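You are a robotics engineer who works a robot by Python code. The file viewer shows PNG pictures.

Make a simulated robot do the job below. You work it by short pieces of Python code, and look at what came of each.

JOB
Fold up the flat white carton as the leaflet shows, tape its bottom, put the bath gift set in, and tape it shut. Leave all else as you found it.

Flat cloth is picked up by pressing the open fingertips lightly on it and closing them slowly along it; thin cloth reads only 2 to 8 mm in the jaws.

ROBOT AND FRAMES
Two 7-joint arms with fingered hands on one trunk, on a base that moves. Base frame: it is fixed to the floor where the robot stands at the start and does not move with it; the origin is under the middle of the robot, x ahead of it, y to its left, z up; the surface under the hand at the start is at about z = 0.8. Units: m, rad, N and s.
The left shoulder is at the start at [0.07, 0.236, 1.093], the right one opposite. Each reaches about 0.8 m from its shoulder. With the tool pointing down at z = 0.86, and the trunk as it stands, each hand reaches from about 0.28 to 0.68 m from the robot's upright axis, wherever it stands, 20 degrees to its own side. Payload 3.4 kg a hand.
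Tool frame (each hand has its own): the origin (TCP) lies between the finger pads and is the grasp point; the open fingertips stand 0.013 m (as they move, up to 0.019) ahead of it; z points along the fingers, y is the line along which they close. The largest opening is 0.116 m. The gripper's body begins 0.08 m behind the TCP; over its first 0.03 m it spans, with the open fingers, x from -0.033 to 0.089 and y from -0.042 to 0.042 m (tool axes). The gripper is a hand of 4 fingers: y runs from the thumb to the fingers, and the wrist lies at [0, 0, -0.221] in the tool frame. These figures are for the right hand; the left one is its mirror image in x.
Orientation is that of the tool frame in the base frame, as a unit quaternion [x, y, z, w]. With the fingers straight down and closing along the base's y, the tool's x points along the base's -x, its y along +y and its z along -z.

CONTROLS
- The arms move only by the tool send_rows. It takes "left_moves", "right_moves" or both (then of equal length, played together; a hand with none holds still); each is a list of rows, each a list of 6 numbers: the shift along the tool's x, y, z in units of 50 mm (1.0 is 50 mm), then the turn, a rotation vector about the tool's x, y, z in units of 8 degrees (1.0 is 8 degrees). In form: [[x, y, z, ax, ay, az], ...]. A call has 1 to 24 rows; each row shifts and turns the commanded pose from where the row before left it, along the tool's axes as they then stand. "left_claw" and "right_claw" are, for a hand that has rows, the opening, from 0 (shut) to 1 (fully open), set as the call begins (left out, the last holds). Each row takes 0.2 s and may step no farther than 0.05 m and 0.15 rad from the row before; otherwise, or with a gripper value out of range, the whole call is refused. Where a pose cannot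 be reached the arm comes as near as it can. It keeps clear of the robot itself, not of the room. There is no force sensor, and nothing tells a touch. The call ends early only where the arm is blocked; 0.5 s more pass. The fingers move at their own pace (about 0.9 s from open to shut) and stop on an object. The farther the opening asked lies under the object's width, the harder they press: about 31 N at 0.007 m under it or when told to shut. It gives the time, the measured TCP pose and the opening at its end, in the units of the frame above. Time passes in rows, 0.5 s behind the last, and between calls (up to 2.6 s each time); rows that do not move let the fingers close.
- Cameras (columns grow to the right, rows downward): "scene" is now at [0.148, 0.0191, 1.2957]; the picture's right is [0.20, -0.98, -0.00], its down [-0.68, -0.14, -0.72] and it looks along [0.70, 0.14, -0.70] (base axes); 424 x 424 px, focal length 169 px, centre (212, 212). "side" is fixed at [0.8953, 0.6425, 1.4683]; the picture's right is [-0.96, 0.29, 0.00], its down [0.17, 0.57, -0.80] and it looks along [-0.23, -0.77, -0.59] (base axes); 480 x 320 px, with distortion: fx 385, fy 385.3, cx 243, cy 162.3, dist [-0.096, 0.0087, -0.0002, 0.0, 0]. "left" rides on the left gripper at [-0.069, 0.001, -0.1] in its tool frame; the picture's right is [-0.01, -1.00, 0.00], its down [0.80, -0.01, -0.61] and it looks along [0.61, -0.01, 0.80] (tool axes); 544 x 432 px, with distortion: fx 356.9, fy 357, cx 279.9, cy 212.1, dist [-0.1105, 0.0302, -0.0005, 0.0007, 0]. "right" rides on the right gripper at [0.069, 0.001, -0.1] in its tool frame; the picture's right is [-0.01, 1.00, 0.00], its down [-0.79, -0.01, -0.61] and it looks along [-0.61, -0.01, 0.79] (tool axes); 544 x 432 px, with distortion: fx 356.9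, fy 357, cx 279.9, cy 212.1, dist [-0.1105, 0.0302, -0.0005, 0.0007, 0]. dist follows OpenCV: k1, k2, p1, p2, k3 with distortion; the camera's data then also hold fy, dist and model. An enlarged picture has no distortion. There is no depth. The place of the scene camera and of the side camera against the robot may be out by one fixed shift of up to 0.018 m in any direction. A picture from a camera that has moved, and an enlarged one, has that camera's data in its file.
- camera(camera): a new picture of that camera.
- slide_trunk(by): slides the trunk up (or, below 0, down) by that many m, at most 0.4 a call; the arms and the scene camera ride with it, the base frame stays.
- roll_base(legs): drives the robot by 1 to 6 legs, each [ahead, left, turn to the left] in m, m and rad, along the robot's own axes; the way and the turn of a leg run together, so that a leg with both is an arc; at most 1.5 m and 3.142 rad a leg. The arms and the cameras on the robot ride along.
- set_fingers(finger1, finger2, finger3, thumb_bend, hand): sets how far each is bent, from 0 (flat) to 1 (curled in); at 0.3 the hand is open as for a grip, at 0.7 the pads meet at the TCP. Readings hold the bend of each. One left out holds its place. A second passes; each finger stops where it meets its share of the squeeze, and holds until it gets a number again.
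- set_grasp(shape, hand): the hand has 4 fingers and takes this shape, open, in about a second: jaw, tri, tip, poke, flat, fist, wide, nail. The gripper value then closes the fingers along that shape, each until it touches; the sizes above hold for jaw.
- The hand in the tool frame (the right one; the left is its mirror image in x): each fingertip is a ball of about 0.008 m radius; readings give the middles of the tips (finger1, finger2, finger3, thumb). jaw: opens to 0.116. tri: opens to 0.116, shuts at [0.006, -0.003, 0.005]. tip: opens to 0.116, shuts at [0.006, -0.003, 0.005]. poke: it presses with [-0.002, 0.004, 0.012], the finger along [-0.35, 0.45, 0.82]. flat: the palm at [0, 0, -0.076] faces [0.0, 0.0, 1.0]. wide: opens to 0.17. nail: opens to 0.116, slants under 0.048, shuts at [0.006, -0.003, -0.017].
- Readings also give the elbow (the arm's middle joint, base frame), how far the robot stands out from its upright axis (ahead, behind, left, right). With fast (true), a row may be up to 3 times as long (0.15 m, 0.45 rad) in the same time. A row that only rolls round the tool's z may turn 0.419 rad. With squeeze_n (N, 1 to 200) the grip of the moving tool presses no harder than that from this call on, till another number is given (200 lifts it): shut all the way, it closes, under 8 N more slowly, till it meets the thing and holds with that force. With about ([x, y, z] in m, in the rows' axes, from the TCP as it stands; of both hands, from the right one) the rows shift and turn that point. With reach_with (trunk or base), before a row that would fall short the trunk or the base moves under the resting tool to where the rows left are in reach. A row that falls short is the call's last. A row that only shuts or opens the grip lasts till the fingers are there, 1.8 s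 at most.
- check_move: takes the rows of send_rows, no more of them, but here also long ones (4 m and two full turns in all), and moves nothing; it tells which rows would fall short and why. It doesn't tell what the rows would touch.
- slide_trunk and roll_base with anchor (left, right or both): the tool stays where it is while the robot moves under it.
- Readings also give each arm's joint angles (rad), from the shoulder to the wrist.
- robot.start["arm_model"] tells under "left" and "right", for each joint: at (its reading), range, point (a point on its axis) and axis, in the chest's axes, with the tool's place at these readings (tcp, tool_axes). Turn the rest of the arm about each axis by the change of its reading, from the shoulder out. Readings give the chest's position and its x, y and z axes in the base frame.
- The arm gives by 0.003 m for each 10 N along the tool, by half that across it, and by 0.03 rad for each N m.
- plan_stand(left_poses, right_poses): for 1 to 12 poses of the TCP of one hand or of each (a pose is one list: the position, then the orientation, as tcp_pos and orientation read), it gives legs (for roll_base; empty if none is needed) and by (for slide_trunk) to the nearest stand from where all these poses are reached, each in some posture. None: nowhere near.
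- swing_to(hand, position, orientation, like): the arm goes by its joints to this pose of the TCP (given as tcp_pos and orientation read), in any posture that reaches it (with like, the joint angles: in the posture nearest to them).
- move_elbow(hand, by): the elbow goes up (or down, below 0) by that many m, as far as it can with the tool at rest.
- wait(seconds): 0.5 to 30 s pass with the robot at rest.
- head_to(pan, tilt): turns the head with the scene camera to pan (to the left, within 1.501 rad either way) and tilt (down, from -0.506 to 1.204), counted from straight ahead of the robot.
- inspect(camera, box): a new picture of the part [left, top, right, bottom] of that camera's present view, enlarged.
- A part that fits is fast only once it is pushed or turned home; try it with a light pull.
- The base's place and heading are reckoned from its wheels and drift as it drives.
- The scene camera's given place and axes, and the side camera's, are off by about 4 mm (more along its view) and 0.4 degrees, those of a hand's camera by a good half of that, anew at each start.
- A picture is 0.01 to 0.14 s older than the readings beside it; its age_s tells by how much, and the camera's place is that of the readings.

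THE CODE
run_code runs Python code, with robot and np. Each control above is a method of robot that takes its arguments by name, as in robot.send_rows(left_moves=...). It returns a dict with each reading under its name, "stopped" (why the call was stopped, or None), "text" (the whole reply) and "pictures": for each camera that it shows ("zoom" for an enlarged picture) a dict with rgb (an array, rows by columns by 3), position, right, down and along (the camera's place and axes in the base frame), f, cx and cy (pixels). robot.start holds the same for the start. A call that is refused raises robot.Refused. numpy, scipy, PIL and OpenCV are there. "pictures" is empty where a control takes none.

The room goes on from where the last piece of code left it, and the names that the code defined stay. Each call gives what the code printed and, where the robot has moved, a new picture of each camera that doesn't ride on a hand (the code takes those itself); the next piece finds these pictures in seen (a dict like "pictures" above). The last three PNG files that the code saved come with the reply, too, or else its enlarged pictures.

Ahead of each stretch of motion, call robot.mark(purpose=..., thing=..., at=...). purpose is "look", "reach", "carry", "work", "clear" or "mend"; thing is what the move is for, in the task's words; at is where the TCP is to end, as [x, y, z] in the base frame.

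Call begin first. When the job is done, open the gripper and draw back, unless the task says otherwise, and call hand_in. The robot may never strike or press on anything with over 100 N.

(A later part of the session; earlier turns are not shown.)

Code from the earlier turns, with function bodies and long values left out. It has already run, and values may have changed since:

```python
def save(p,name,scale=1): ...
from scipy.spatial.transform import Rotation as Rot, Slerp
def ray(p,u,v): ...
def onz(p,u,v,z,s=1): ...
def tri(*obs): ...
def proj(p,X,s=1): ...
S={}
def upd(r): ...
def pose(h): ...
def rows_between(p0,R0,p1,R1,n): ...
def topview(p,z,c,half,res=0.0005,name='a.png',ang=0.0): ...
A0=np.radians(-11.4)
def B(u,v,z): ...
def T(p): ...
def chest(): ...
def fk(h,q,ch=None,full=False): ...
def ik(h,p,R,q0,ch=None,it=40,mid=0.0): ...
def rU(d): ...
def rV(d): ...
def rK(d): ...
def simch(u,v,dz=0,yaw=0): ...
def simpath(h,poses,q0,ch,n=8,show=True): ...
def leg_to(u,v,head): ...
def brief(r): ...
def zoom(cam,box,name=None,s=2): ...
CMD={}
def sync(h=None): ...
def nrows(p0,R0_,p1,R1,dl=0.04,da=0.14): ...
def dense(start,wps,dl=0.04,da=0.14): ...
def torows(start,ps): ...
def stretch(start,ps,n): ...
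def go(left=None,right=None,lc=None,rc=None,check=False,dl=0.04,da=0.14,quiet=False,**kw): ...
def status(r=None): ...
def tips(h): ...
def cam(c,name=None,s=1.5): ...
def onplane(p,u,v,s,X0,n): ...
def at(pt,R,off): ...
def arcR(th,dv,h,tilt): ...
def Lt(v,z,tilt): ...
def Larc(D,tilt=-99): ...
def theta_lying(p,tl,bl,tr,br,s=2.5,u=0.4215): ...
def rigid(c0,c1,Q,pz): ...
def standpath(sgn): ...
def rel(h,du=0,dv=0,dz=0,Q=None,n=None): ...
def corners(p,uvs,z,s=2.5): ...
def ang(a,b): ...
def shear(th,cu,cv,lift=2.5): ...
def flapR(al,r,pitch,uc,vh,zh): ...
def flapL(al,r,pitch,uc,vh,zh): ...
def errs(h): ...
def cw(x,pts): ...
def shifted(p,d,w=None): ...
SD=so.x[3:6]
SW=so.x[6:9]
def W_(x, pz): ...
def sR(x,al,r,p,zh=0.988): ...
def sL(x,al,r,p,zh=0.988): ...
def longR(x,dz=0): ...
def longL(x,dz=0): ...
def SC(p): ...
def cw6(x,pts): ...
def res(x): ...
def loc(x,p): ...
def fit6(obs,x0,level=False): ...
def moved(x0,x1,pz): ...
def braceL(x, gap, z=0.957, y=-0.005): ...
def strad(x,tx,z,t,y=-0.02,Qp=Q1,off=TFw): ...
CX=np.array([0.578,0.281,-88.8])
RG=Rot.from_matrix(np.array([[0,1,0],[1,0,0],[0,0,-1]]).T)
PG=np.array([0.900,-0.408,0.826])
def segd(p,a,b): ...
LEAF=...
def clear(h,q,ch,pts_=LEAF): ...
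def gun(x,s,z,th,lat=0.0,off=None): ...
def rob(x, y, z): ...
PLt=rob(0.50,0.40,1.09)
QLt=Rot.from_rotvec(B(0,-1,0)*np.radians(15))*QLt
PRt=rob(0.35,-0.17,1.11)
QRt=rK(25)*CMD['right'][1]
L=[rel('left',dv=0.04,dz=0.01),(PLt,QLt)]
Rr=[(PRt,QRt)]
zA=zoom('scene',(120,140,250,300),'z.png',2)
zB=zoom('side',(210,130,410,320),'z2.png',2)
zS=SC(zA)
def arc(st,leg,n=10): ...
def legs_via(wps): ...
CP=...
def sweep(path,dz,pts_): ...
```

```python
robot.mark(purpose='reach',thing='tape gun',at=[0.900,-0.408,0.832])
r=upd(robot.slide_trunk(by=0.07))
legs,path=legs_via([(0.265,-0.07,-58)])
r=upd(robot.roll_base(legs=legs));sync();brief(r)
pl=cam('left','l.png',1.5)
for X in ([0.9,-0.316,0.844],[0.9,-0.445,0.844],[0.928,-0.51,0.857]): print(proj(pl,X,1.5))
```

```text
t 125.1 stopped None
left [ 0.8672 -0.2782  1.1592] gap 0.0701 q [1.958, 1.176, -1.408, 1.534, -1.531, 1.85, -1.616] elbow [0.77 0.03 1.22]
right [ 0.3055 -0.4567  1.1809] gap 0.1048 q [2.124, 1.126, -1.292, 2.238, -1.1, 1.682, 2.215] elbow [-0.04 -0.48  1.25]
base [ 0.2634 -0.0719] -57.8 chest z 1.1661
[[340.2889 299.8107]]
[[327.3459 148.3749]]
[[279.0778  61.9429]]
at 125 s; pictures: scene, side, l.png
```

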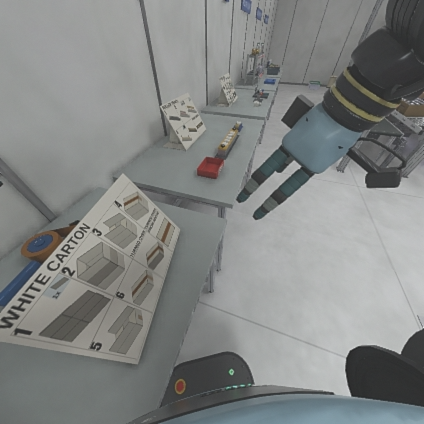

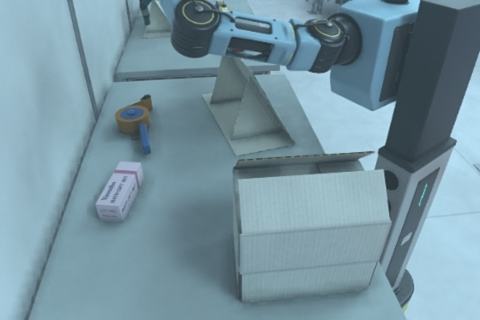

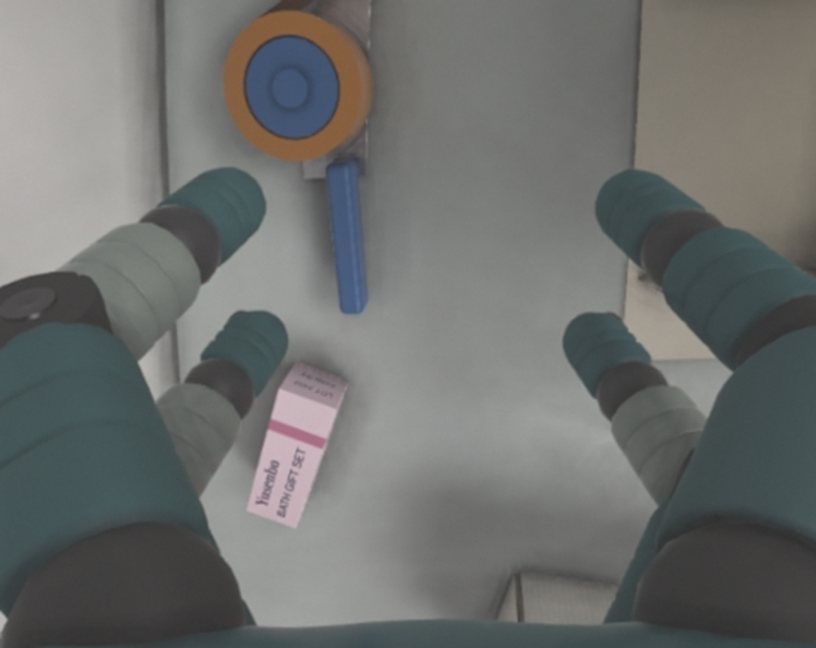

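```python
zg=zoom('left',(120,0,330,220),'z.png',2)
print(zg['rgb'].shape)
im=topview(pl,0.844,(0.91,-0.43),0.15,0.0004,'a.png',ang=-np.pi/2)
zgs=zoom('side',(100,85,180,165),'z2.png',2)
```

```text
(435, 544, 3)
at 125 s; pictures: z.png, a.png, z2.png
```

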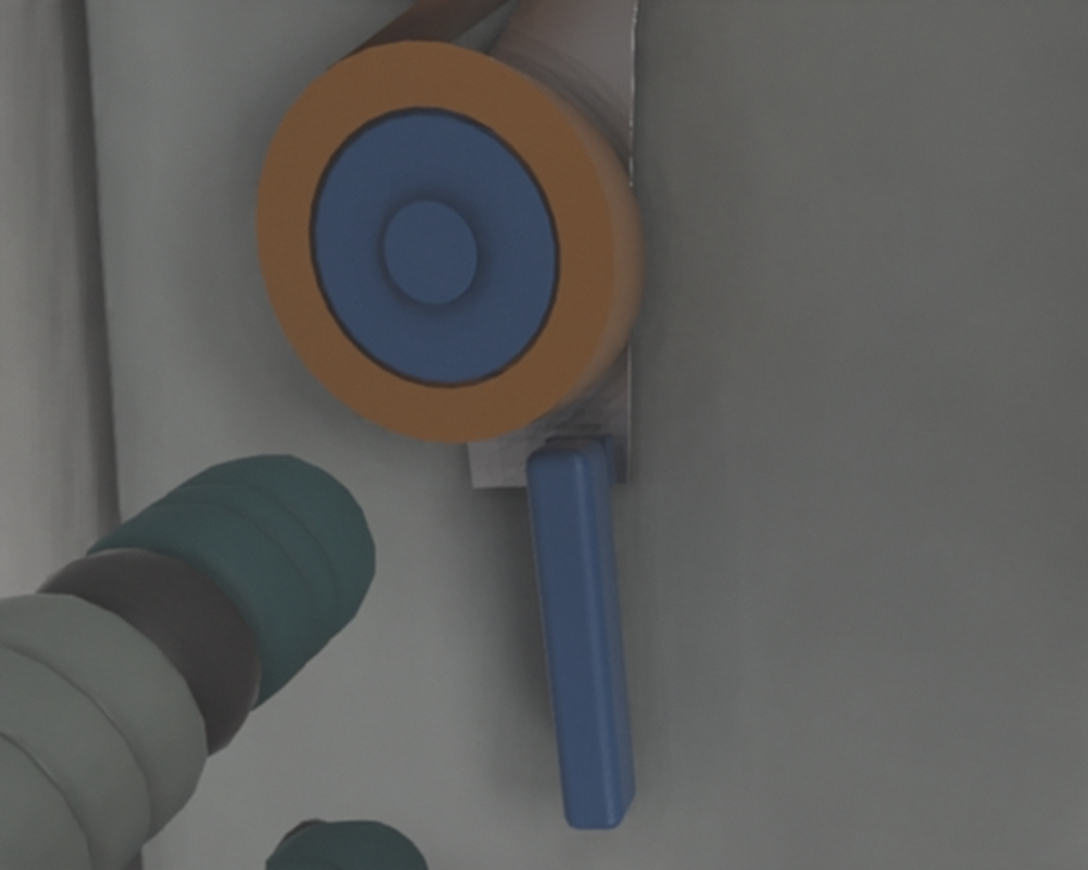

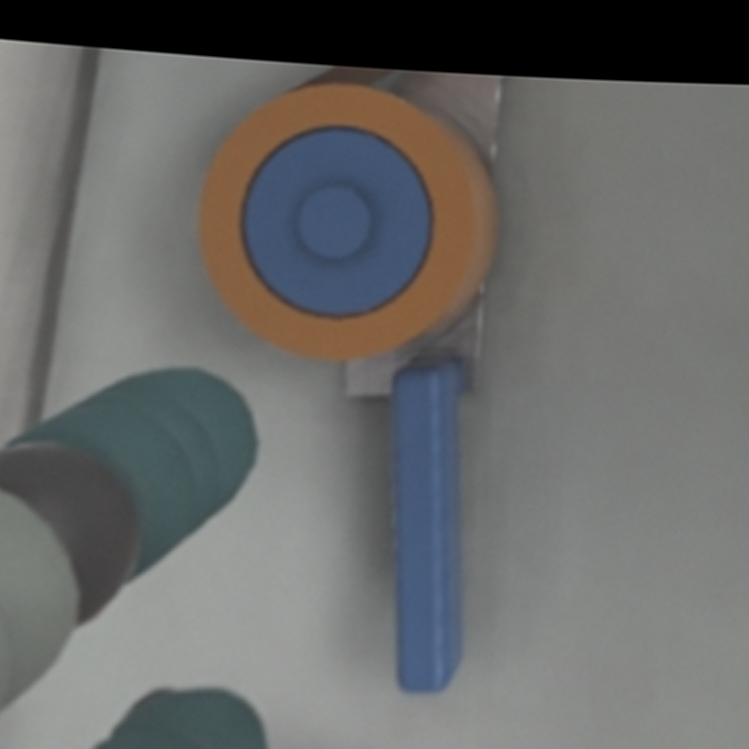

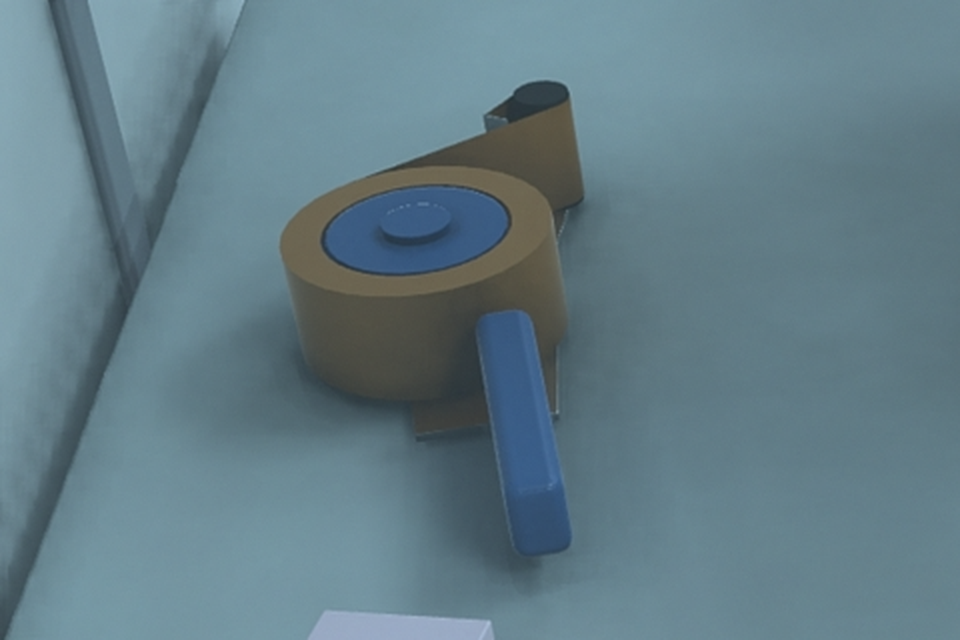

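```python
RG1=rK(1.0)*RG; PG1=np.array([0.893,-0.400,0.833])
robot.mark(purpose='reach',thing='tape gun',at=PG1.tolist())
L=[(PG1+[-0.005,0,0.20],RG1),(PG1+[0,0,0.06],RG1)]
go(left=L,lc=0.5)
pl2=cam('left','l.png',1.5)
im=topview(pl2,0.844,(0.893,-0.37),0.1,0.00025,'a.png',ang=-np.pi/2)
```

```text
t 127.5 stopped None
left [ 0.955  -0.216   0.8962] err mm [ 0.6 -0.4  3.2] deg [-0.1  0.1 -0.4] gap 0.0578 bend [0.5, 0.5, 0.5, 0.5] q [ 1.52  1.22 -1.66  1.24 -1.54  1.44 -1.91] elb [0.77 0.03 1.16]
right [ 0.3051 -0.4543  1.1821] err mm [-0.4  2.5  1.2] deg [-0.1  0.  -0. ] gap 0.1048 bend [0.34, 0.34, 0.34, 0.34] q [ 2.13  1.12 -1.29  2.24 -1.1   1.69  2.22] elb [-0.04 -0.48  1.25]
at 128 s; pictures: scene, side, l.png, a.png
```

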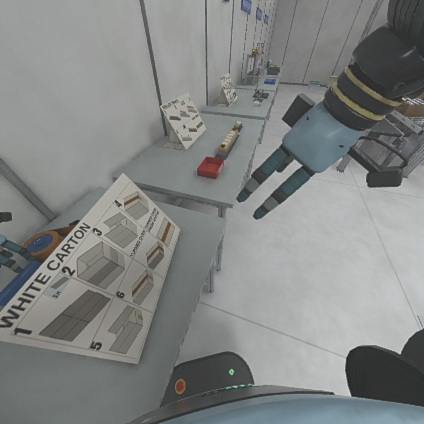

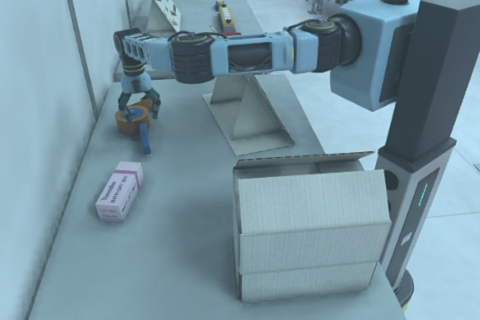

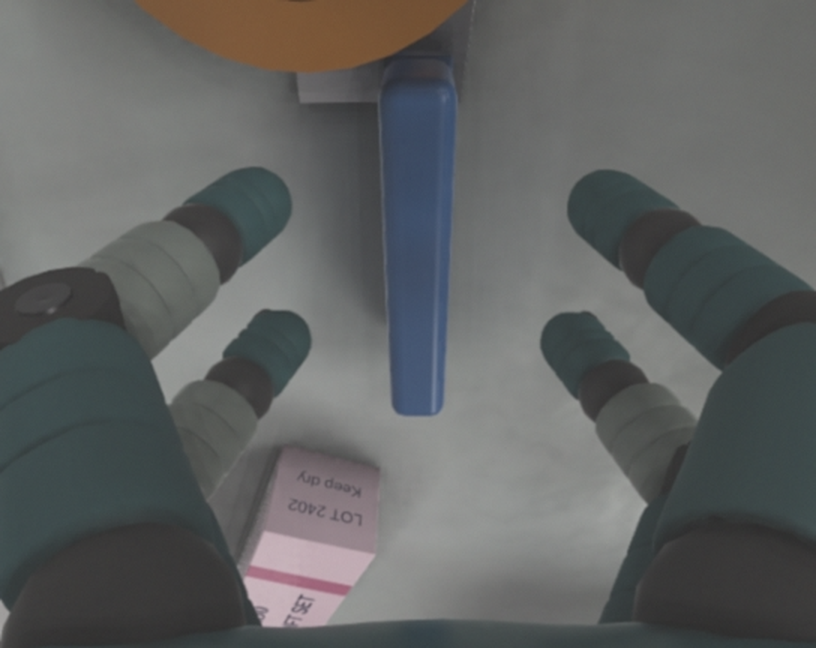

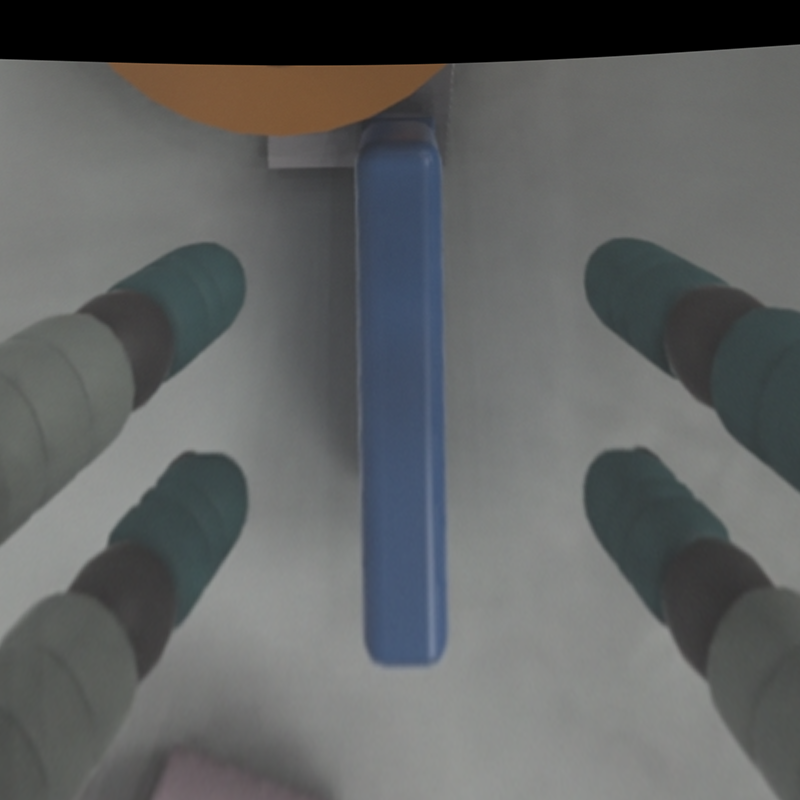

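```python
print(np.round(proj(pl2,[B(*t) for t in tips('left')],1.5)))
PG1=np.array([0.8945,-0.400,0.830])
go(left=[(PG1,RG1,3)],lc=0.42,quiet=True)
r=go(left=[(PG1,RG1,1)],lc=0.0)
print(S['left_fingertips'])
pl3=cam('left','l.png',1.5)
z=zoom('side',(90,60,190,165),'z2.png',2)
```

```text
[[241. 205.]
 [270. 342.]
 [561. 347.]
 [590. 213.]]
t 131.2 stopped None
left [ 0.9545 -0.215   0.8306] err mm [-1.4  0.3  0.6] deg [-0.2 -0.  -0.4] gap 0.0187 bend [0.64, 0.64, 0.66, 0.64] q [ 1.39  1.17 -1.68  1.17 -1.52  1.28 -1.93] elb [0.77 0.02 1.14]
right [ 0.3053 -0.4543  1.1821] err mm [-0.2  2.4  1.2] deg [-0.1  0.  -0. ] gap 0.1048 bend [0.34, 0.34, 0.34, 0.34] q [ 2.13  1.12 -1.29  2.24 -1.1   1.69  2.22] elb [-0.04 -0.48  1.25]
[[-0.0195, 0.017, 0.0036], [0.0192, 0.0175, 0.004], [0.0191, -0.0144, 0.0037], [-0.0189, -0.0139, 0.0029]]
at 131 s; pictures: scene, side, l.png, z2.png
```

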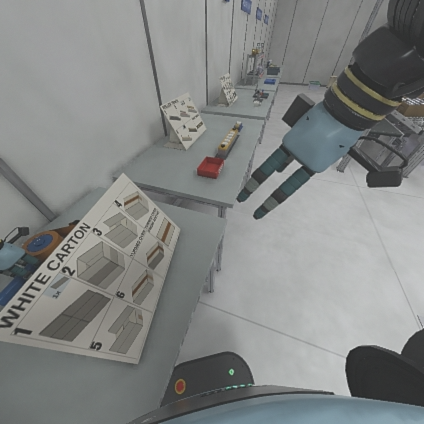

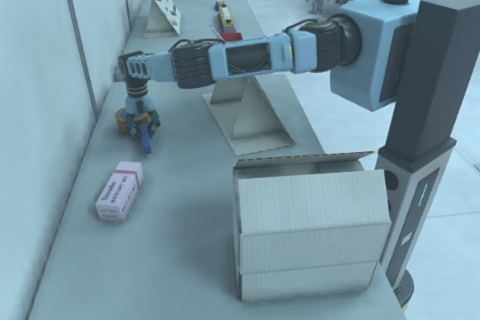

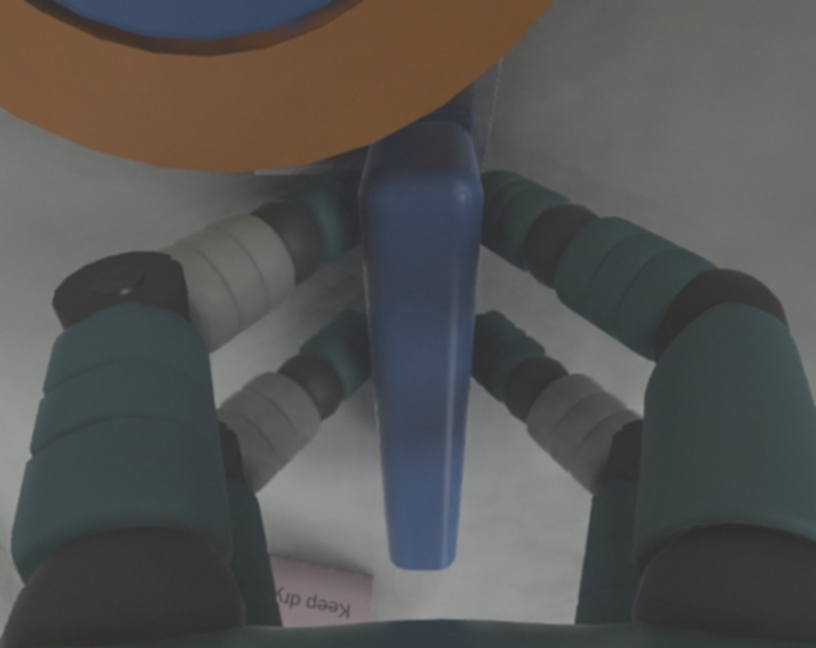

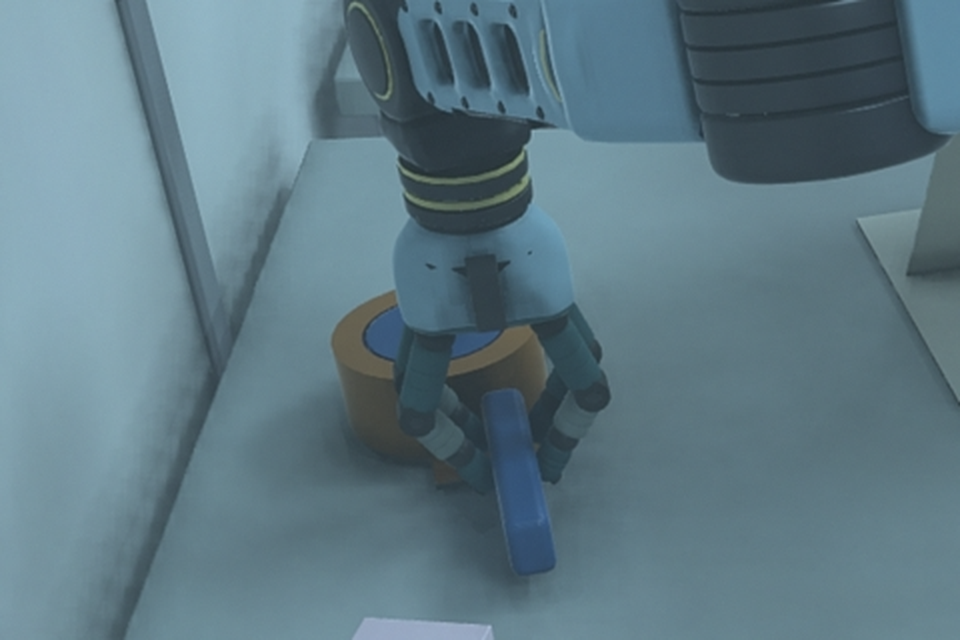

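```python
GUN0=dict(pose=pose('left'),base=list(S['robot x, y, heading']),chestz=S['chest position'][2],zgs=zgs,pl3=pl3,pl2=pl2,pl=pl,q=list(S['left_joint angles']))
robot.mark(purpose='carry',thing='tape gun',at=B(0.30,0.28,1.14).tolist())
go(left=[rel('left',dz=0.015,n=2),rel('left',du=-0.01,dz=0.09,n=2)])
print(S['left_fingertips'])
pl4=cam('left','l.png',1.5)
z=zoom('side',(90,50,190,155),'z2.png',2)
GP=np.array([[-0.222,-0.032,0],[-0.197,-0.006,0],[-0.1,0.083,0],[-0.155,0.028,0],[0.097,0,0]])
hd=S['robot x, y, heading'][2]
QH=Rot.from_euler('z',hd-A0-np.radians(15))*gun(CX,0,1,-10)[1]
PH=rob(0.42,0.36,1.33)
L=[(B(0.86,-0.21,1.10),CMD['left'][1]),(PH,QH)]
for p,R in dense(CMD['left'],L)[::2]:
    g=p+R.apply(GP);print(np.round(T(p),2),'umax %.2f zmin %.2f leaf %.2f'%(max(T(x)[0] for x in g),g[:,2].min(),min(np.linalg.norm(x-y) for x in g for y in LEAF)))
simpath('left',L,S['left_joint angles'],chest());go(left=L,check=True)
```

```text
t 132.6 stopped None
left [ 0.9448 -0.2148  0.9183] err mm [-1.1  0.5 -1.7] deg [ 0.3  0.5 -0.4] gap 0.0188 bend [0.64, 0.64, 0.66, 0.64] q [ 1.54  1.25 -1.6   1.3  -1.56  1.52 -1.87] elb [0.77 0.04 1.16]
right [ 0.3075 -0.4557  1.1809] err mm [2. 1. 0.] deg [-0.1  0.  -0. ] gap 0.1048 bend [0.34, 0.34, 0.34, 0.34] q [ 2.13  1.12 -1.29  2.24 -1.1   1.69  2.22] elb [-0.04 -0.48  1.25]
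[[-0.0195, 0.017, 0.0036], [0.0192, 0.0175, 0.004], [0.0191, -0.0144, 0.0037], [-0.0189, -0.0139, 0.0029]]
[ 0.93 -0.21  0.96] umax 1.03 zmin 0.96 leaf 0.29
[ 0.89 -0.21  1.03] umax 1.00 zmin 1.03 leaf 0.23
[ 0.86 -0.21  1.1 ] umax 0.96 zmin 1.10 leaf 0.20
[ 0.85 -0.21  1.13] umax 0.96 zmin 1.10 leaf 0.19
[ 0.84 -0.22  1.16] umax 0.95 zmin 1.10 leaf 0.20
[ 0.83 -0.22  1.19] umax 0.93 zmin 1.10 leaf 0.22
[ 0.82 -0.22  1.22] umax 0.91 zmin 1.09 leaf 0.26
[ 0.81 -0.23  1.25] umax 0.90 zmin 1.09 leaf 0.25
[ 0.81 -0.23  1.28] umax 0.87 zmin 1.10 leaf 0.22
[ 0.8  -0.23  1.31] umax 0.83 zmin 1.11 leaf 0.20
left [ 0.86 -0.21  1.1 ] q [ 2.01  1.29 -1.62  1.59 -1.44  1.94 -1.6 ] err 0.000 elbow [0.77 0.06 1.21]
left [ 0.7919 -0.235   1.33  ] q [ 1.83  1.08 -1.33  0.82  0.    2.01  0.31] err 0.191 elbow [ 0.77 -0.    1.21]
20 rows: left hand would fall short: row 9, 10, 11, 12, 13, 14, 15, 16, 17, 18, 19, 20 (row 9: joint 3, 6 at its end (1 is at the shoulder); short by 0.005 m and 0.052 rad; the last pose is in reach with the trunk moved by 0.1 m; with reach_with the robot looks for a place from which the rows are in reach)
left fingertips at the last pose, as now bent (base frame): [[0.723, -0.373, 1.309], [0.723, -0.367, 1.346], [0.726, -0.397, 1.351], [0.728, -0.403, 1.314]]
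at 133 s; pictures: scene, side, l.png, z2.png
```

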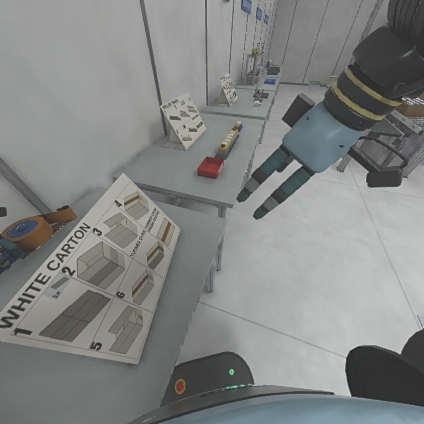

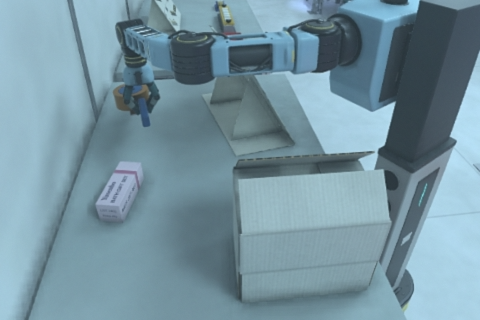

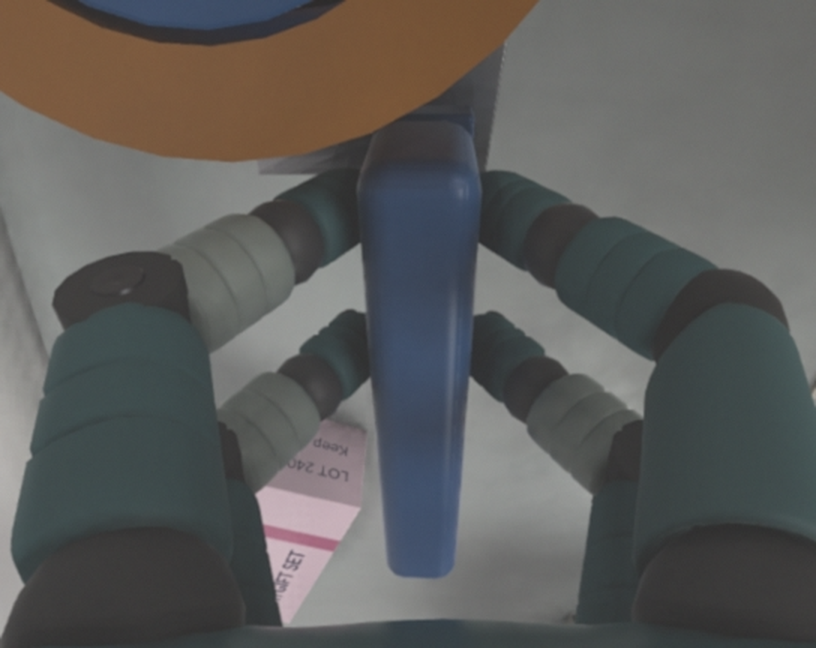

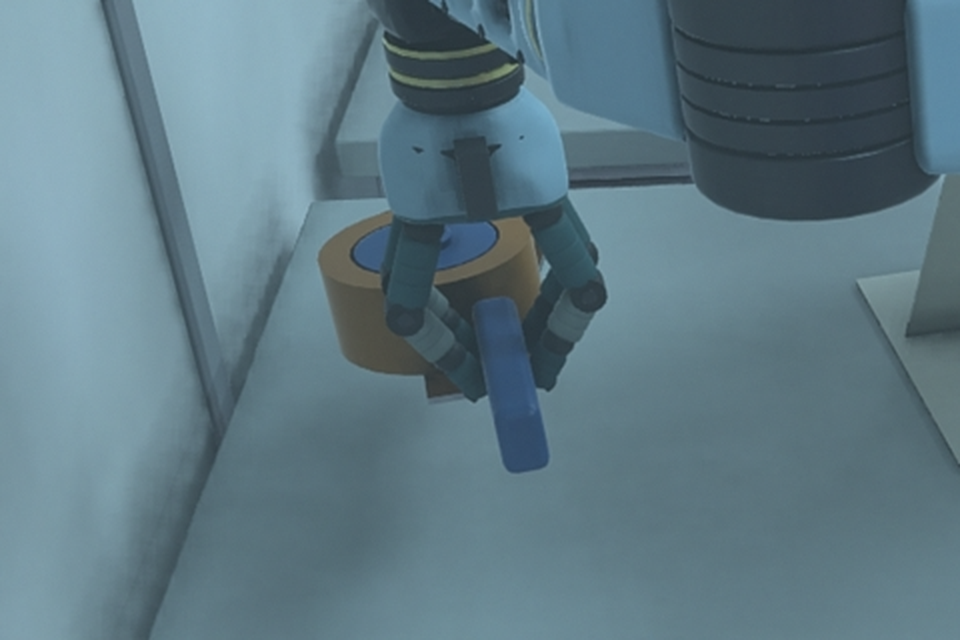

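```python
def qpath(h,qs,n=8,ch=None):
    out=[];q0=np.array(S[h+'_joint angles'],float)
    pm,Rm=fk(h,q0,ch);dp=CMD[h][0]-pm
    for q1 in qs:
        q1=np.array(q1,float)
        for t in np.linspace(0,1,n+1)[1:]:
            p,R=fk(h,q0+(q1-q0)*t,ch);out.append((p+dp,Rot.from_matrix(R)))
        q0=q1
    return out
def torob(p):
    X,Y,h=S['robot x, y, heading'];d=p[:2]-[X,Y];return np.array([d[0]*np.cos(h)+d[1]*np.sin(h),-d[0]*np.sin(h)+d[1]*np.cos(h),p[2]])
L=qpath('left',[[2.0,1.4,-1.45,1.55,-1.25,1.5,-1.2],[1.95,1.35,-1.2,1.65,-0.55,0.95,0.3]],4)
for p,R in L:
    g=p+R.apply(GP);print(np.round(T(p),2),np.round(torob(p),2),'umax %.2f zmin %.2f leaf %.2f'%(max(T(x)[0] for x in g),g[:,2].min(),min(np.linalg.norm(x-y) for x in g for y in LEAF)),'a',np.round(T(R.apply([1,0,0])),2),'z',np.round(T(R.apply([0,0,1])),2))
go(left=L,check=True)
```

```text
[ 0.94 -0.25  0.98] [0.51 0.48 0.98] umax 1.05 zmin 0.97 leaf 0.28 a [-0.35  0.93 -0.16] z [-0.   -0.17 -0.99]
[ 0.93 -0.27  1.05] [0.52 0.45 1.05] umax 1.04 zmin 1.02 leaf 0.25 a [-0.46  0.84 -0.29] z [-0.   -0.33 -0.94]
[ 0.91 -0.28  1.12] [0.52 0.43 1.12] umax 1.03 zmin 1.08 leaf 0.22 a [-0.56  0.73 -0.4 ] z [-0.01 -0.48 -0.88]
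[ 0.88 -0.28  1.18] [0.51 0.41 1.18] umax 1.01 zmin 1.14 leaf 0.20 a [-0.65  0.61 -0.46] z [-0.02 -0.61 -0.79]
[ 0.84 -0.32  1.23] [0.52 0.36 1.23] umax 1.02 zmin 1.20 leaf 0.20 a [-0.87  0.4  -0.29] z [-0.14 -0.76 -0.63]
[ 0.8  -0.34  1.29] [0.51 0.31 1.29] umax 1.01 zmin 1.21 leaf 0.24 a [-0.96  0.27  0.04] z [-0.26 -0.86 -0.44]
[ 0.76 -0.35  1.35] [0.5  0.28 1.35] umax 0.97 zmin 1.23 leaf 0.27 a [-0.87  0.24  0.44] z [-0.37 -0.9  -0.23]
[ 0.73 -0.34  1.41] [0.48 0.25 1.41] umax 0.88 zmin 1.25 leaf 0.24 a [-0.57  0.27  0.78] z [-0.45 -0.89 -0.02]
24 rows: every row is in reach
left fingertips at the last pose, as now bent (base frame): [[0.644, -0.48, 1.382], [0.625, -0.465, 1.412], [0.644, -0.48, 1.431], [0.663, -0.494, 1.402]]
at 133 s; pictures: scene, side
```

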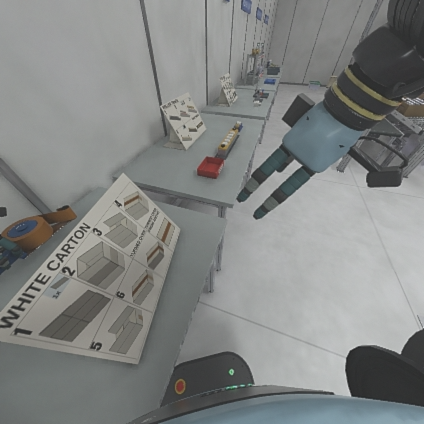

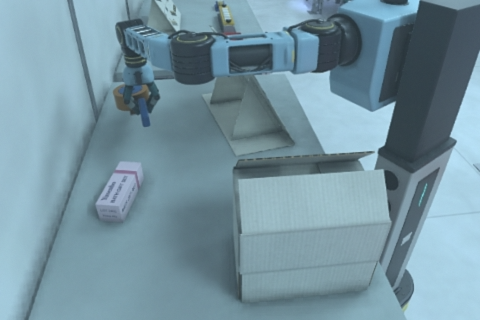

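```python
def gpath(p0,R0_,p1,psi,beta,n=8,bump=0.0):
    out=[]
    for t in np.linspace(0,1,n+1)[1:]:
        tb=t**1.4
        R=rK(psi*t)*R0_*Rot.from_rotvec([0,np.radians(beta*tb),0])
        p=p0+(p1-p0)*t;p[2]=p0[2]+(p1[2]-p0[2])*t**0.9+bump*np.sin(np.pi*t)
        out.append((p,R))
    return out
PH=rob(0.47,0.24,1.31)
L=gpath(CMD['left'][0],CMD['left'][1],PH,128,90)
for p,R in L:
    g=p+R.apply(GP);print(np.round(T(p),2),np.round(torob(p),2),'umax %.2f zmin %.2f leaf %.2f'%(max(T(x)[0] for x in g),g[:,2].min(),min(np.linalg.norm(x-y) for x in g for y in LEAF)),'a',np.round(T(R.apply([1,0,0])),2),'z',np.round(T(R.apply([0,0,1])),2))
simpath('left',L,S['left_joint angles'],chest(),n=3)
go(left=L,check=True)
```

```text
[ 0.92 -0.23  0.98] [0.48 0.47 0.98] umax 1.04 zmin 0.96 leaf 0.24 a [-0.47  0.88  0.09] z [-0.04  0.08 -1.  ]
[ 0.89 -0.25  1.03] [0.48 0.44 1.03] umax 1.02 zmin 0.98 leaf 0.19 a [-0.68  0.7   0.22] z [-0.16  0.16 -0.97]
[ 0.86 -0.26  1.08] [0.48 0.4  1.08] umax 1.02 zmin 1.00 leaf 0.16 a [-0.8   0.46  0.39] z [-0.34  0.19 -0.92]
[ 0.83 -0.28  1.13] [0.48 0.37 1.13] umax 1.00 zmin 1.00 leaf 0.18 a [-0.8   0.19  0.56] z [-0.54  0.13 -0.83]
[ 0.8  -0.29  1.18] [0.48 0.34 1.18] umax 0.96 zmin 1.01 leaf 0.22 a [-0.69 -0.03  0.73] z [-0.73 -0.03 -0.69]
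[ 0.77 -0.31  1.22] [0.47 0.31 1.22] umax 0.89 zmin 1.03 leaf 0.18 a [-0.47 -0.16  0.87] z [-0.82 -0.27 -0.5 ]
[ 0.75 -0.33  1.27] [0.47 0.27 1.27] umax 0.81 zmin 1.05 leaf 0.14 a [-0.22 -0.15  0.96] z [-0.8  -0.54 -0.26]
[ 0.72 -0.34  1.31] [0.47 0.24 1.31] umax 0.74 zmin 1.09 leaf 0.13 a [-0. -0.  1.] z [-0.64 -0.77 -0.  ]
left [ 0.9173 -0.2311  0.98  ] q [ 1.65  1.17 -1.57  1.3  -1.55  1.74 -1.51] err 0.000 elbow [0.77 0.02 1.18]
left [ 0.8887 -0.2468  1.032 ] q [ 1.83  1.02 -1.71  1.16 -1.4   1.92 -1.21] err 0.000 elbow [ 0.77 -0.02  1.2 ]
left [ 0.8601 -0.2626  1.0813] q [ 2.16  0.77 -2.32  0.91 -0.87  1.94 -1.06] err 0.000 elbow [ 0.75 -0.06  1.27]
left [ 0.8315 -0.2783  1.129 ] q [ 2.17  0.63 -2.52  0.67 -0.47  2.01 -0.85] err 0.035 elbow [ 0.73 -0.1   1.28]
left [ 0.8029 -0.2941  1.1755] q [ 2.19  0.66 -2.49  0.64 -0.19  2.01 -0.47] err 0.059 elbow [ 0.74 -0.09  1.28]
left [ 0.7743 -0.3098  1.221 ] q [ 2.25  0.88 -2.26  0.89 -0.1   1.95 -0.03] err 0.038 elbow [ 0.75 -0.03  1.27]
left [ 0.7457 -0.3256  1.2658] q [ 2.41  1.15 -2.23  1.3  -0.02  1.53  0.23] err 0.000 elbow [0.76 0.04 1.25]
left [ 0.717  -0.3413  1.31  ] q [ 2.55  1.41 -2.21  1.71 -0.02  1.    0.37] err 0.000 elbow [0.75 0.1  1.21]
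24 rows: left hand would fall short: row 11, 12, 13, 14, 15 (row 11: joint 3, 6 at its end (1 is at the shoulder); short by 0.005 m and 0.035 rad; another posture of the arm reaches the last pose; with reach_with the robot looks for a place from which the rows are in reach)
left fingertips at the last pose, as now bent (base frame): [[0.621, -0.465, 1.292], [0.621, -0.465, 1.33], [0.64, -0.489, 1.33], [0.641, -0.488, 1.292]]
at 133 s; pictures: scene, side
```

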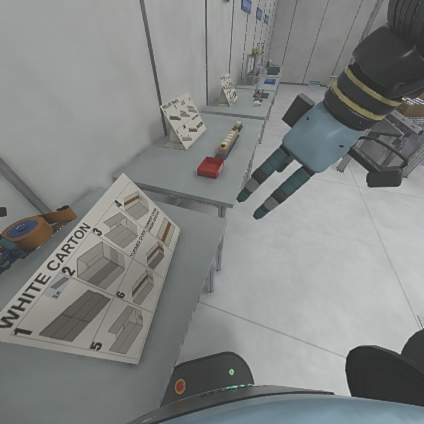

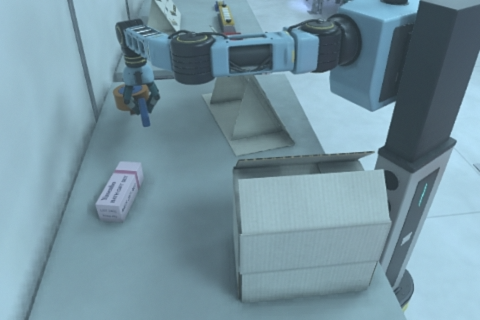

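```python
def gpath(p0,R0_,p1,psi,beta,n=8,ey=2.0,eb=2.0,ep=1.6,ez=1.0):
    out=[]
    for t in np.linspace(0,1,n+1)[1:]:
        R=rK(psi*(1-(1-t)**ey))*R0_*Rot.from_rotvec([0,np.radians(beta*t**eb),0])
        p=p0+(p1-p0)*(1-(1-t)**ep);p[2]=p0[2]+(p1[2]-p0[2])*t**ez
        out.append((p,R))
    return out
PH=rob(0.46,0.24,1.31)
L=gpath(CMD['left'][0],CMD['left'][1],PH,132,88,ey=1.8,eb=1.6,ep=2.0)
for p,R in L:
    g=p+R.apply(GP);print(np.round(T(p),2),np.round(torob(p),2),'umax %.2f zmin %.2f leaf %.2f'%(max(T(x)[0] for x in g),g[:,2].min(),min(np.linalg.norm(x-y) for x in g for y in LEAF)),'hand-leaf %.2f'%min(segd(y,p,p+R.apply([0,0,-0.22])) for y in LEAF))
simpath('left',L,S['left_joint angles'],chest(),n=3)
go(left=L,check=True)
```

```text
[ 0.89 -0.24  0.97] [0.48 0.44 0.97] umax 1.02 zmin 0.96 leaf 0.21 hand-leaf 0.27
[ 0.84 -0.27  1.02] [0.47 0.39 1.02] umax 1.03 zmin 0.98 leaf 0.14 hand-leaf 0.23
[ 0.8  -0.29  1.07] [0.47 0.34 1.07] umax 1.01 zmin 1.00 leaf 0.11 hand-leaf 0.19
[ 0.77 -0.3   1.12] [0.47 0.31 1.12] umax 0.97 zmin 1.01 leaf 0.13 hand-leaf 0.17
[ 0.74 -0.32  1.16] [0.46 0.28 1.16] umax 0.90 zmin 1.02 leaf 0.14 hand-leaf 0.17
[ 0.73 -0.33  1.21] [0.46 0.26 1.21] umax 0.84 zmin 1.03 leaf 0.11 hand-leaf 0.19
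[ 0.72 -0.33  1.26] [0.46 0.24 1.26] umax 0.79 zmin 1.05 leaf 0.11 hand-leaf 0.22
[ 0.71 -0.33  1.31] [0.46 0.24 1.31] umax 0.74 zmin 1.09 leaf 0.12 hand-leaf 0.26
left [ 0.891  -0.2429  0.9688] q [ 1.63  1.21 -1.57  1.44 -1.54  1.68 -1.19] err 0.000 elbow [0.77 0.03 1.17]
left [ 0.8435 -0.2667  1.0175] q [ 1.73  1.11 -1.57  1.42 -1.39  1.83 -0.65] err 0.000 elbow [0.77 0.   1.19]
left [ 0.8032 -0.287   1.0662] q [ 1.87  1.06 -1.65  1.36 -1.14  1.86 -0.21] err 0.000 elbow [ 0.77 -0.01  1.21]
left [ 0.7703 -0.3035  1.115 ] q [ 1.97  1.08 -1.68  1.37 -0.91  1.8   0.15] err 0.000 elbow [0.77 0.   1.22]
left [ 0.7446 -0.3164  1.1638] q [ 2.02  1.18 -1.65  1.46 -0.74  1.65  0.45] err 0.000 elbow [0.77 0.03 1.22]
left [ 0.7263 -0.3255  1.2125] q [ 2.04  1.3  -1.6   1.59 -0.62  1.43  0.64] err 0.000 elbow [0.76 0.06 1.21]
left [ 0.7154 -0.3311  1.2612] q [ 2.04  1.42 -1.56  1.72 -0.49  1.18  0.7 ] err 0.000 elbow [0.76 0.09 1.2 ]
left [ 0.7117 -0.3329  1.31  ] q [ 2.    1.5  -1.54  1.81 -0.25  0.95  0.58] err 0.000 elbow [0.75 0.11 1.19]
26 rows: every row is in reach
left fingertips at the last pose, as now bent (base frame): [[0.617, -0.456, 1.292], [0.616, -0.457, 1.33], [0.637, -0.479, 1.33], [0.639, -0.478, 1.292]]
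at 133 s; pictures: scene, side
```

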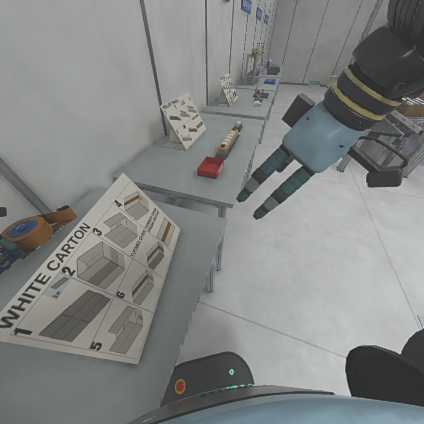

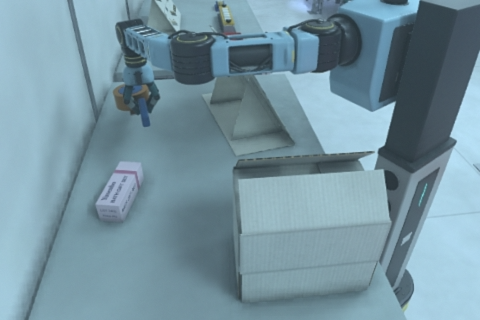

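```python
PH=rob(0.46,0.25,1.34)
L=gpath(CMD['left'][0],CMD['left'][1],PH,132,88,n=24,ey=1.8,eb=1.6,ep=2.0)
GUN0['Lout']=L
r=go(left=L,dl=0.049,da=0.149)
pl5=cam('left','l.png',1.0)
if not r['stopped'] and np.abs(errs('left')).max()<10:
    legs,path=legs_via([(0.04,0.31,15)])
    print(sweep(path,0,CP),sweep(path,0,LEAF))
    r=upd(robot.roll_base(legs=legs));sync();brief(r)
```

```text
t 139.9 stopped None
left [ 0.7205 -0.3288  1.3407] err mm [ 0.3 -1.2  0.7] deg [-0.2 -0.4 -0. ] gap 0.0187 bend [0.64, 0.64, 0.66, 0.64] q [ 1.74  1.46 -1.18  1.73 -0.33  1.02  0.69] elb [0.75 0.1  1.19]
right [ 0.3057 -0.4548  1.1815] err mm [0.2 1.9 0.6] deg [-0.1  0.  -0. ] gap 0.1048 bend [0.34, 0.34, 0.34, 0.34] q [ 2.12  1.13 -1.29  2.24 -1.1   1.68  2.22] elb [-0.03 -0.48  1.25]
{'left': np.float64(0.114), 'right': np.float64(0.132)} {'left': np.float64(0.267), 'right': np.float64(0.2)}
t 143.6 stopped None
left [0.4212 0.6706 1.3391] gap 0.0182 q [1.742, 1.456, -1.176, 1.726, -0.323, 1.018, 0.695] elbow [0.03 0.83 1.19]
right [0.4193 0.237  1.18  ] gap 0.1048 q [2.124, 1.126, -1.292, 2.239, -1.101, 1.682, 2.213] elbow [ 0.34 -0.1   1.25]
base [0.0325 0.3084] 14.8 chest z 1.1655
at 144 s; pictures: scene, side, l.png
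```

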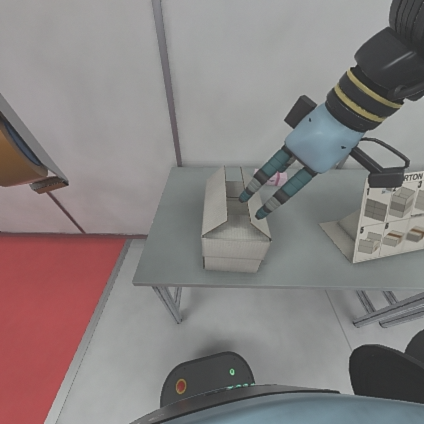

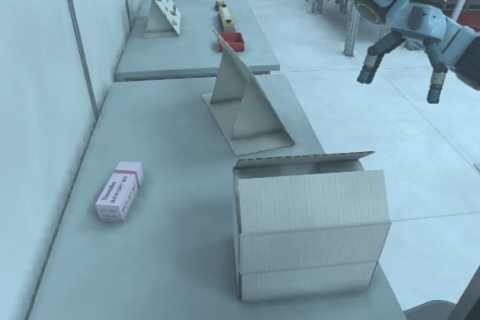

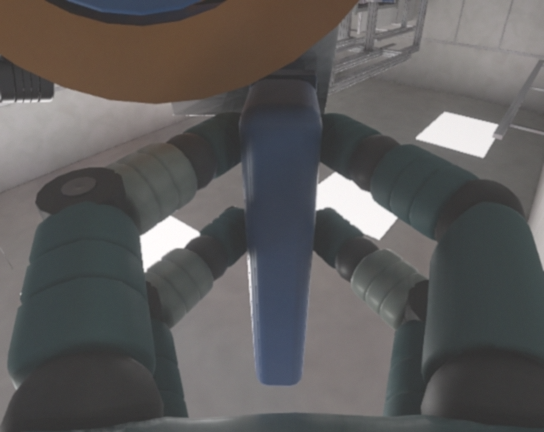

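```python
SD0,SW0=np.array(SD),np.array(SW)
def SC(p):
    Q=Rot.from_euler('z',S['robot x, y, heading'][2]+0.197);return shifted(p,Q.apply(SD0),Q.apply(SW0))
zA=SC(zoom('scene',(180,150,310,280),'z.png',2))
print(np.round(proj(zA,[B(*t) for t in tips('right')],2)))
zB=zoom('side',(340,0,480,120),'z2.png',2)
print(np.round(proj(zB,[B(*t) for t in tips('right')],2)))
```

```text
[[521. 421.]
 [415. 307.]
 [657. 126.]
 [749. 214.]]
[[667. 552.]
 [653. 552.]
 [291. 459.]
 [323. 461.]]
at 144 s; pictures: z.png, z2.png
```

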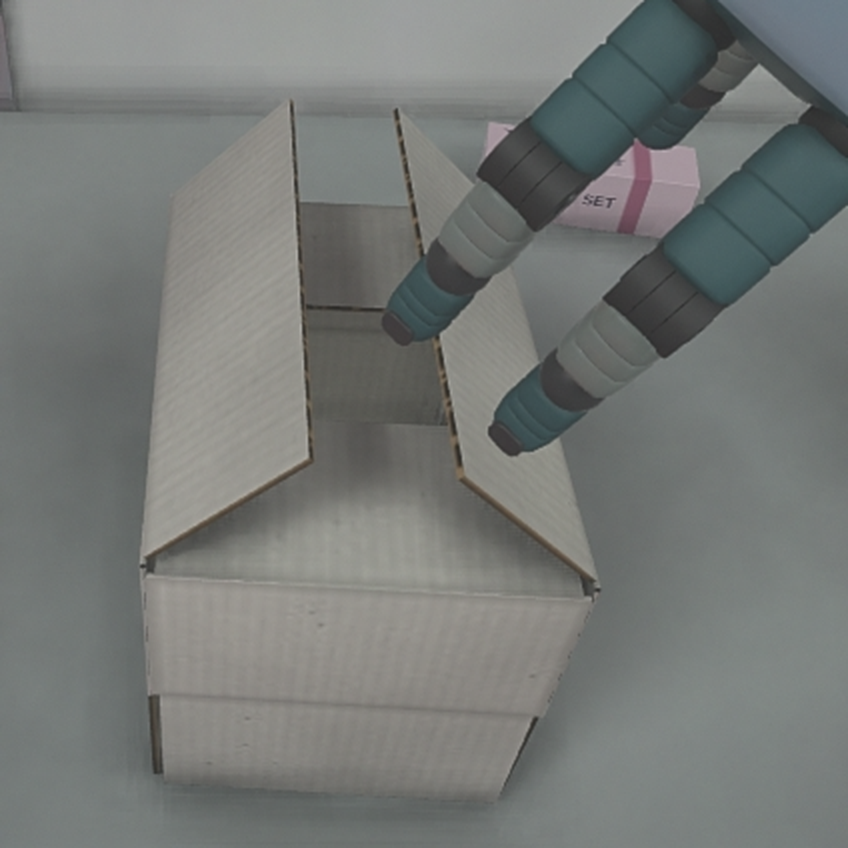

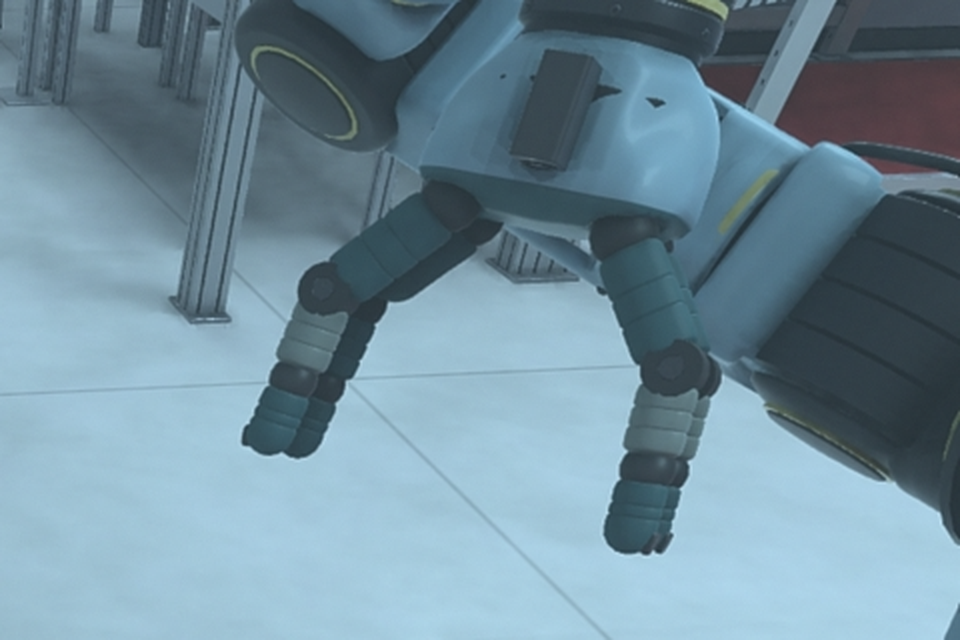

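```python
pts=[('Ln',(308,459),1.0586),('Lf',(289,100),1.0587),('Rn',(464,476),1.0578),('Rf',(398,108),1.0572),('Lnh',(140,566),0.9947),('Rnh',(600,590),0.9947)]
for nm,a,z in pts: print(nm,T(onz(zA,*a,z,2)))
f=[((-0.093,-0.133,0.991),(140,566)),((0.093,-0.133,0.991),(600,590)),((-0.090,-0.1335,0.895),(148,695)),((0.090,-0.1335,0.895),(538,717)),((-0.085,-0.1335,0.801),(163,782)),((0.085,-0.1335,0.801),(497,801)),((-0.093,0.133,0.991),(171,197))]
x6=fit6([(zA,2,f)],np.r_[CX,0,0,0],level=True)
f0=[((-0.093,-0.133,0.991),(163,589)),((0.093,-0.133,0.991),(646,519)),((-0.090,-0.1335,0.895),(237,710)),((0.090,-0.1335,0.895),(630,647)),((-0.085,-0.1335,0.801),(282,782)),((0.085,-0.1335,0.801),(613,726)),((-0.093,0.133,0.991),(206,199))]
x60=fit6([(zS,2,f0)],np.r_[CX,0,0,0],level=True)
```

```text
Ln [0.4464 0.3082 1.0586]
Lf [0.6992 0.3183 1.0587]
Rn [0.4429 0.2517 1.0578]
Rf [0.6981 0.2611 1.0572]
Lnh [0.4408 0.3716 0.9947]
Rnh [0.4418 0.187  0.9947]
[  0.5733   0.283  -88.7737   0.0033  -0.0014   0.0009] [-4.3  5.5 -0.9 -0.3  2.3 -0.2  0.8 -5.9  2.2  4.8 -7.5  0.   6.  -4.8]
[  0.5778   0.2764 -89.9821   0.002   -0.0007   0.0005] [-1.   6.7  1.  -0.8 -0.6 -0.5 -3.1 -7.4 10.2  4.9 -4.3 -0.  10.1 -2.6]
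at 144 s; pictures: none, as the robot has not moved
```

```python
CX=np.array([0.574,0.285,-88.0])
zN=SC(zoom('scene',(0,130,90,220),'z.png',2)); poseN=pose('left')
def gproj(p,ps,pts,s=2): return np.round(proj(p,ps[0]+ps[1].apply(np.array(pts,float)),s))
print(gproj(zN,poseN,[[-0.208,-0.032,0.025],[-0.208,-0.032,-0.026],[-0.195,-0.006,0.025],[-0.099,0.028,0.028]]))
```

```text
[[597. 533.]
 [321. 602.]
 [567. 544.]
 [249. 170.]]
at 144 s; pictures: z.png
```

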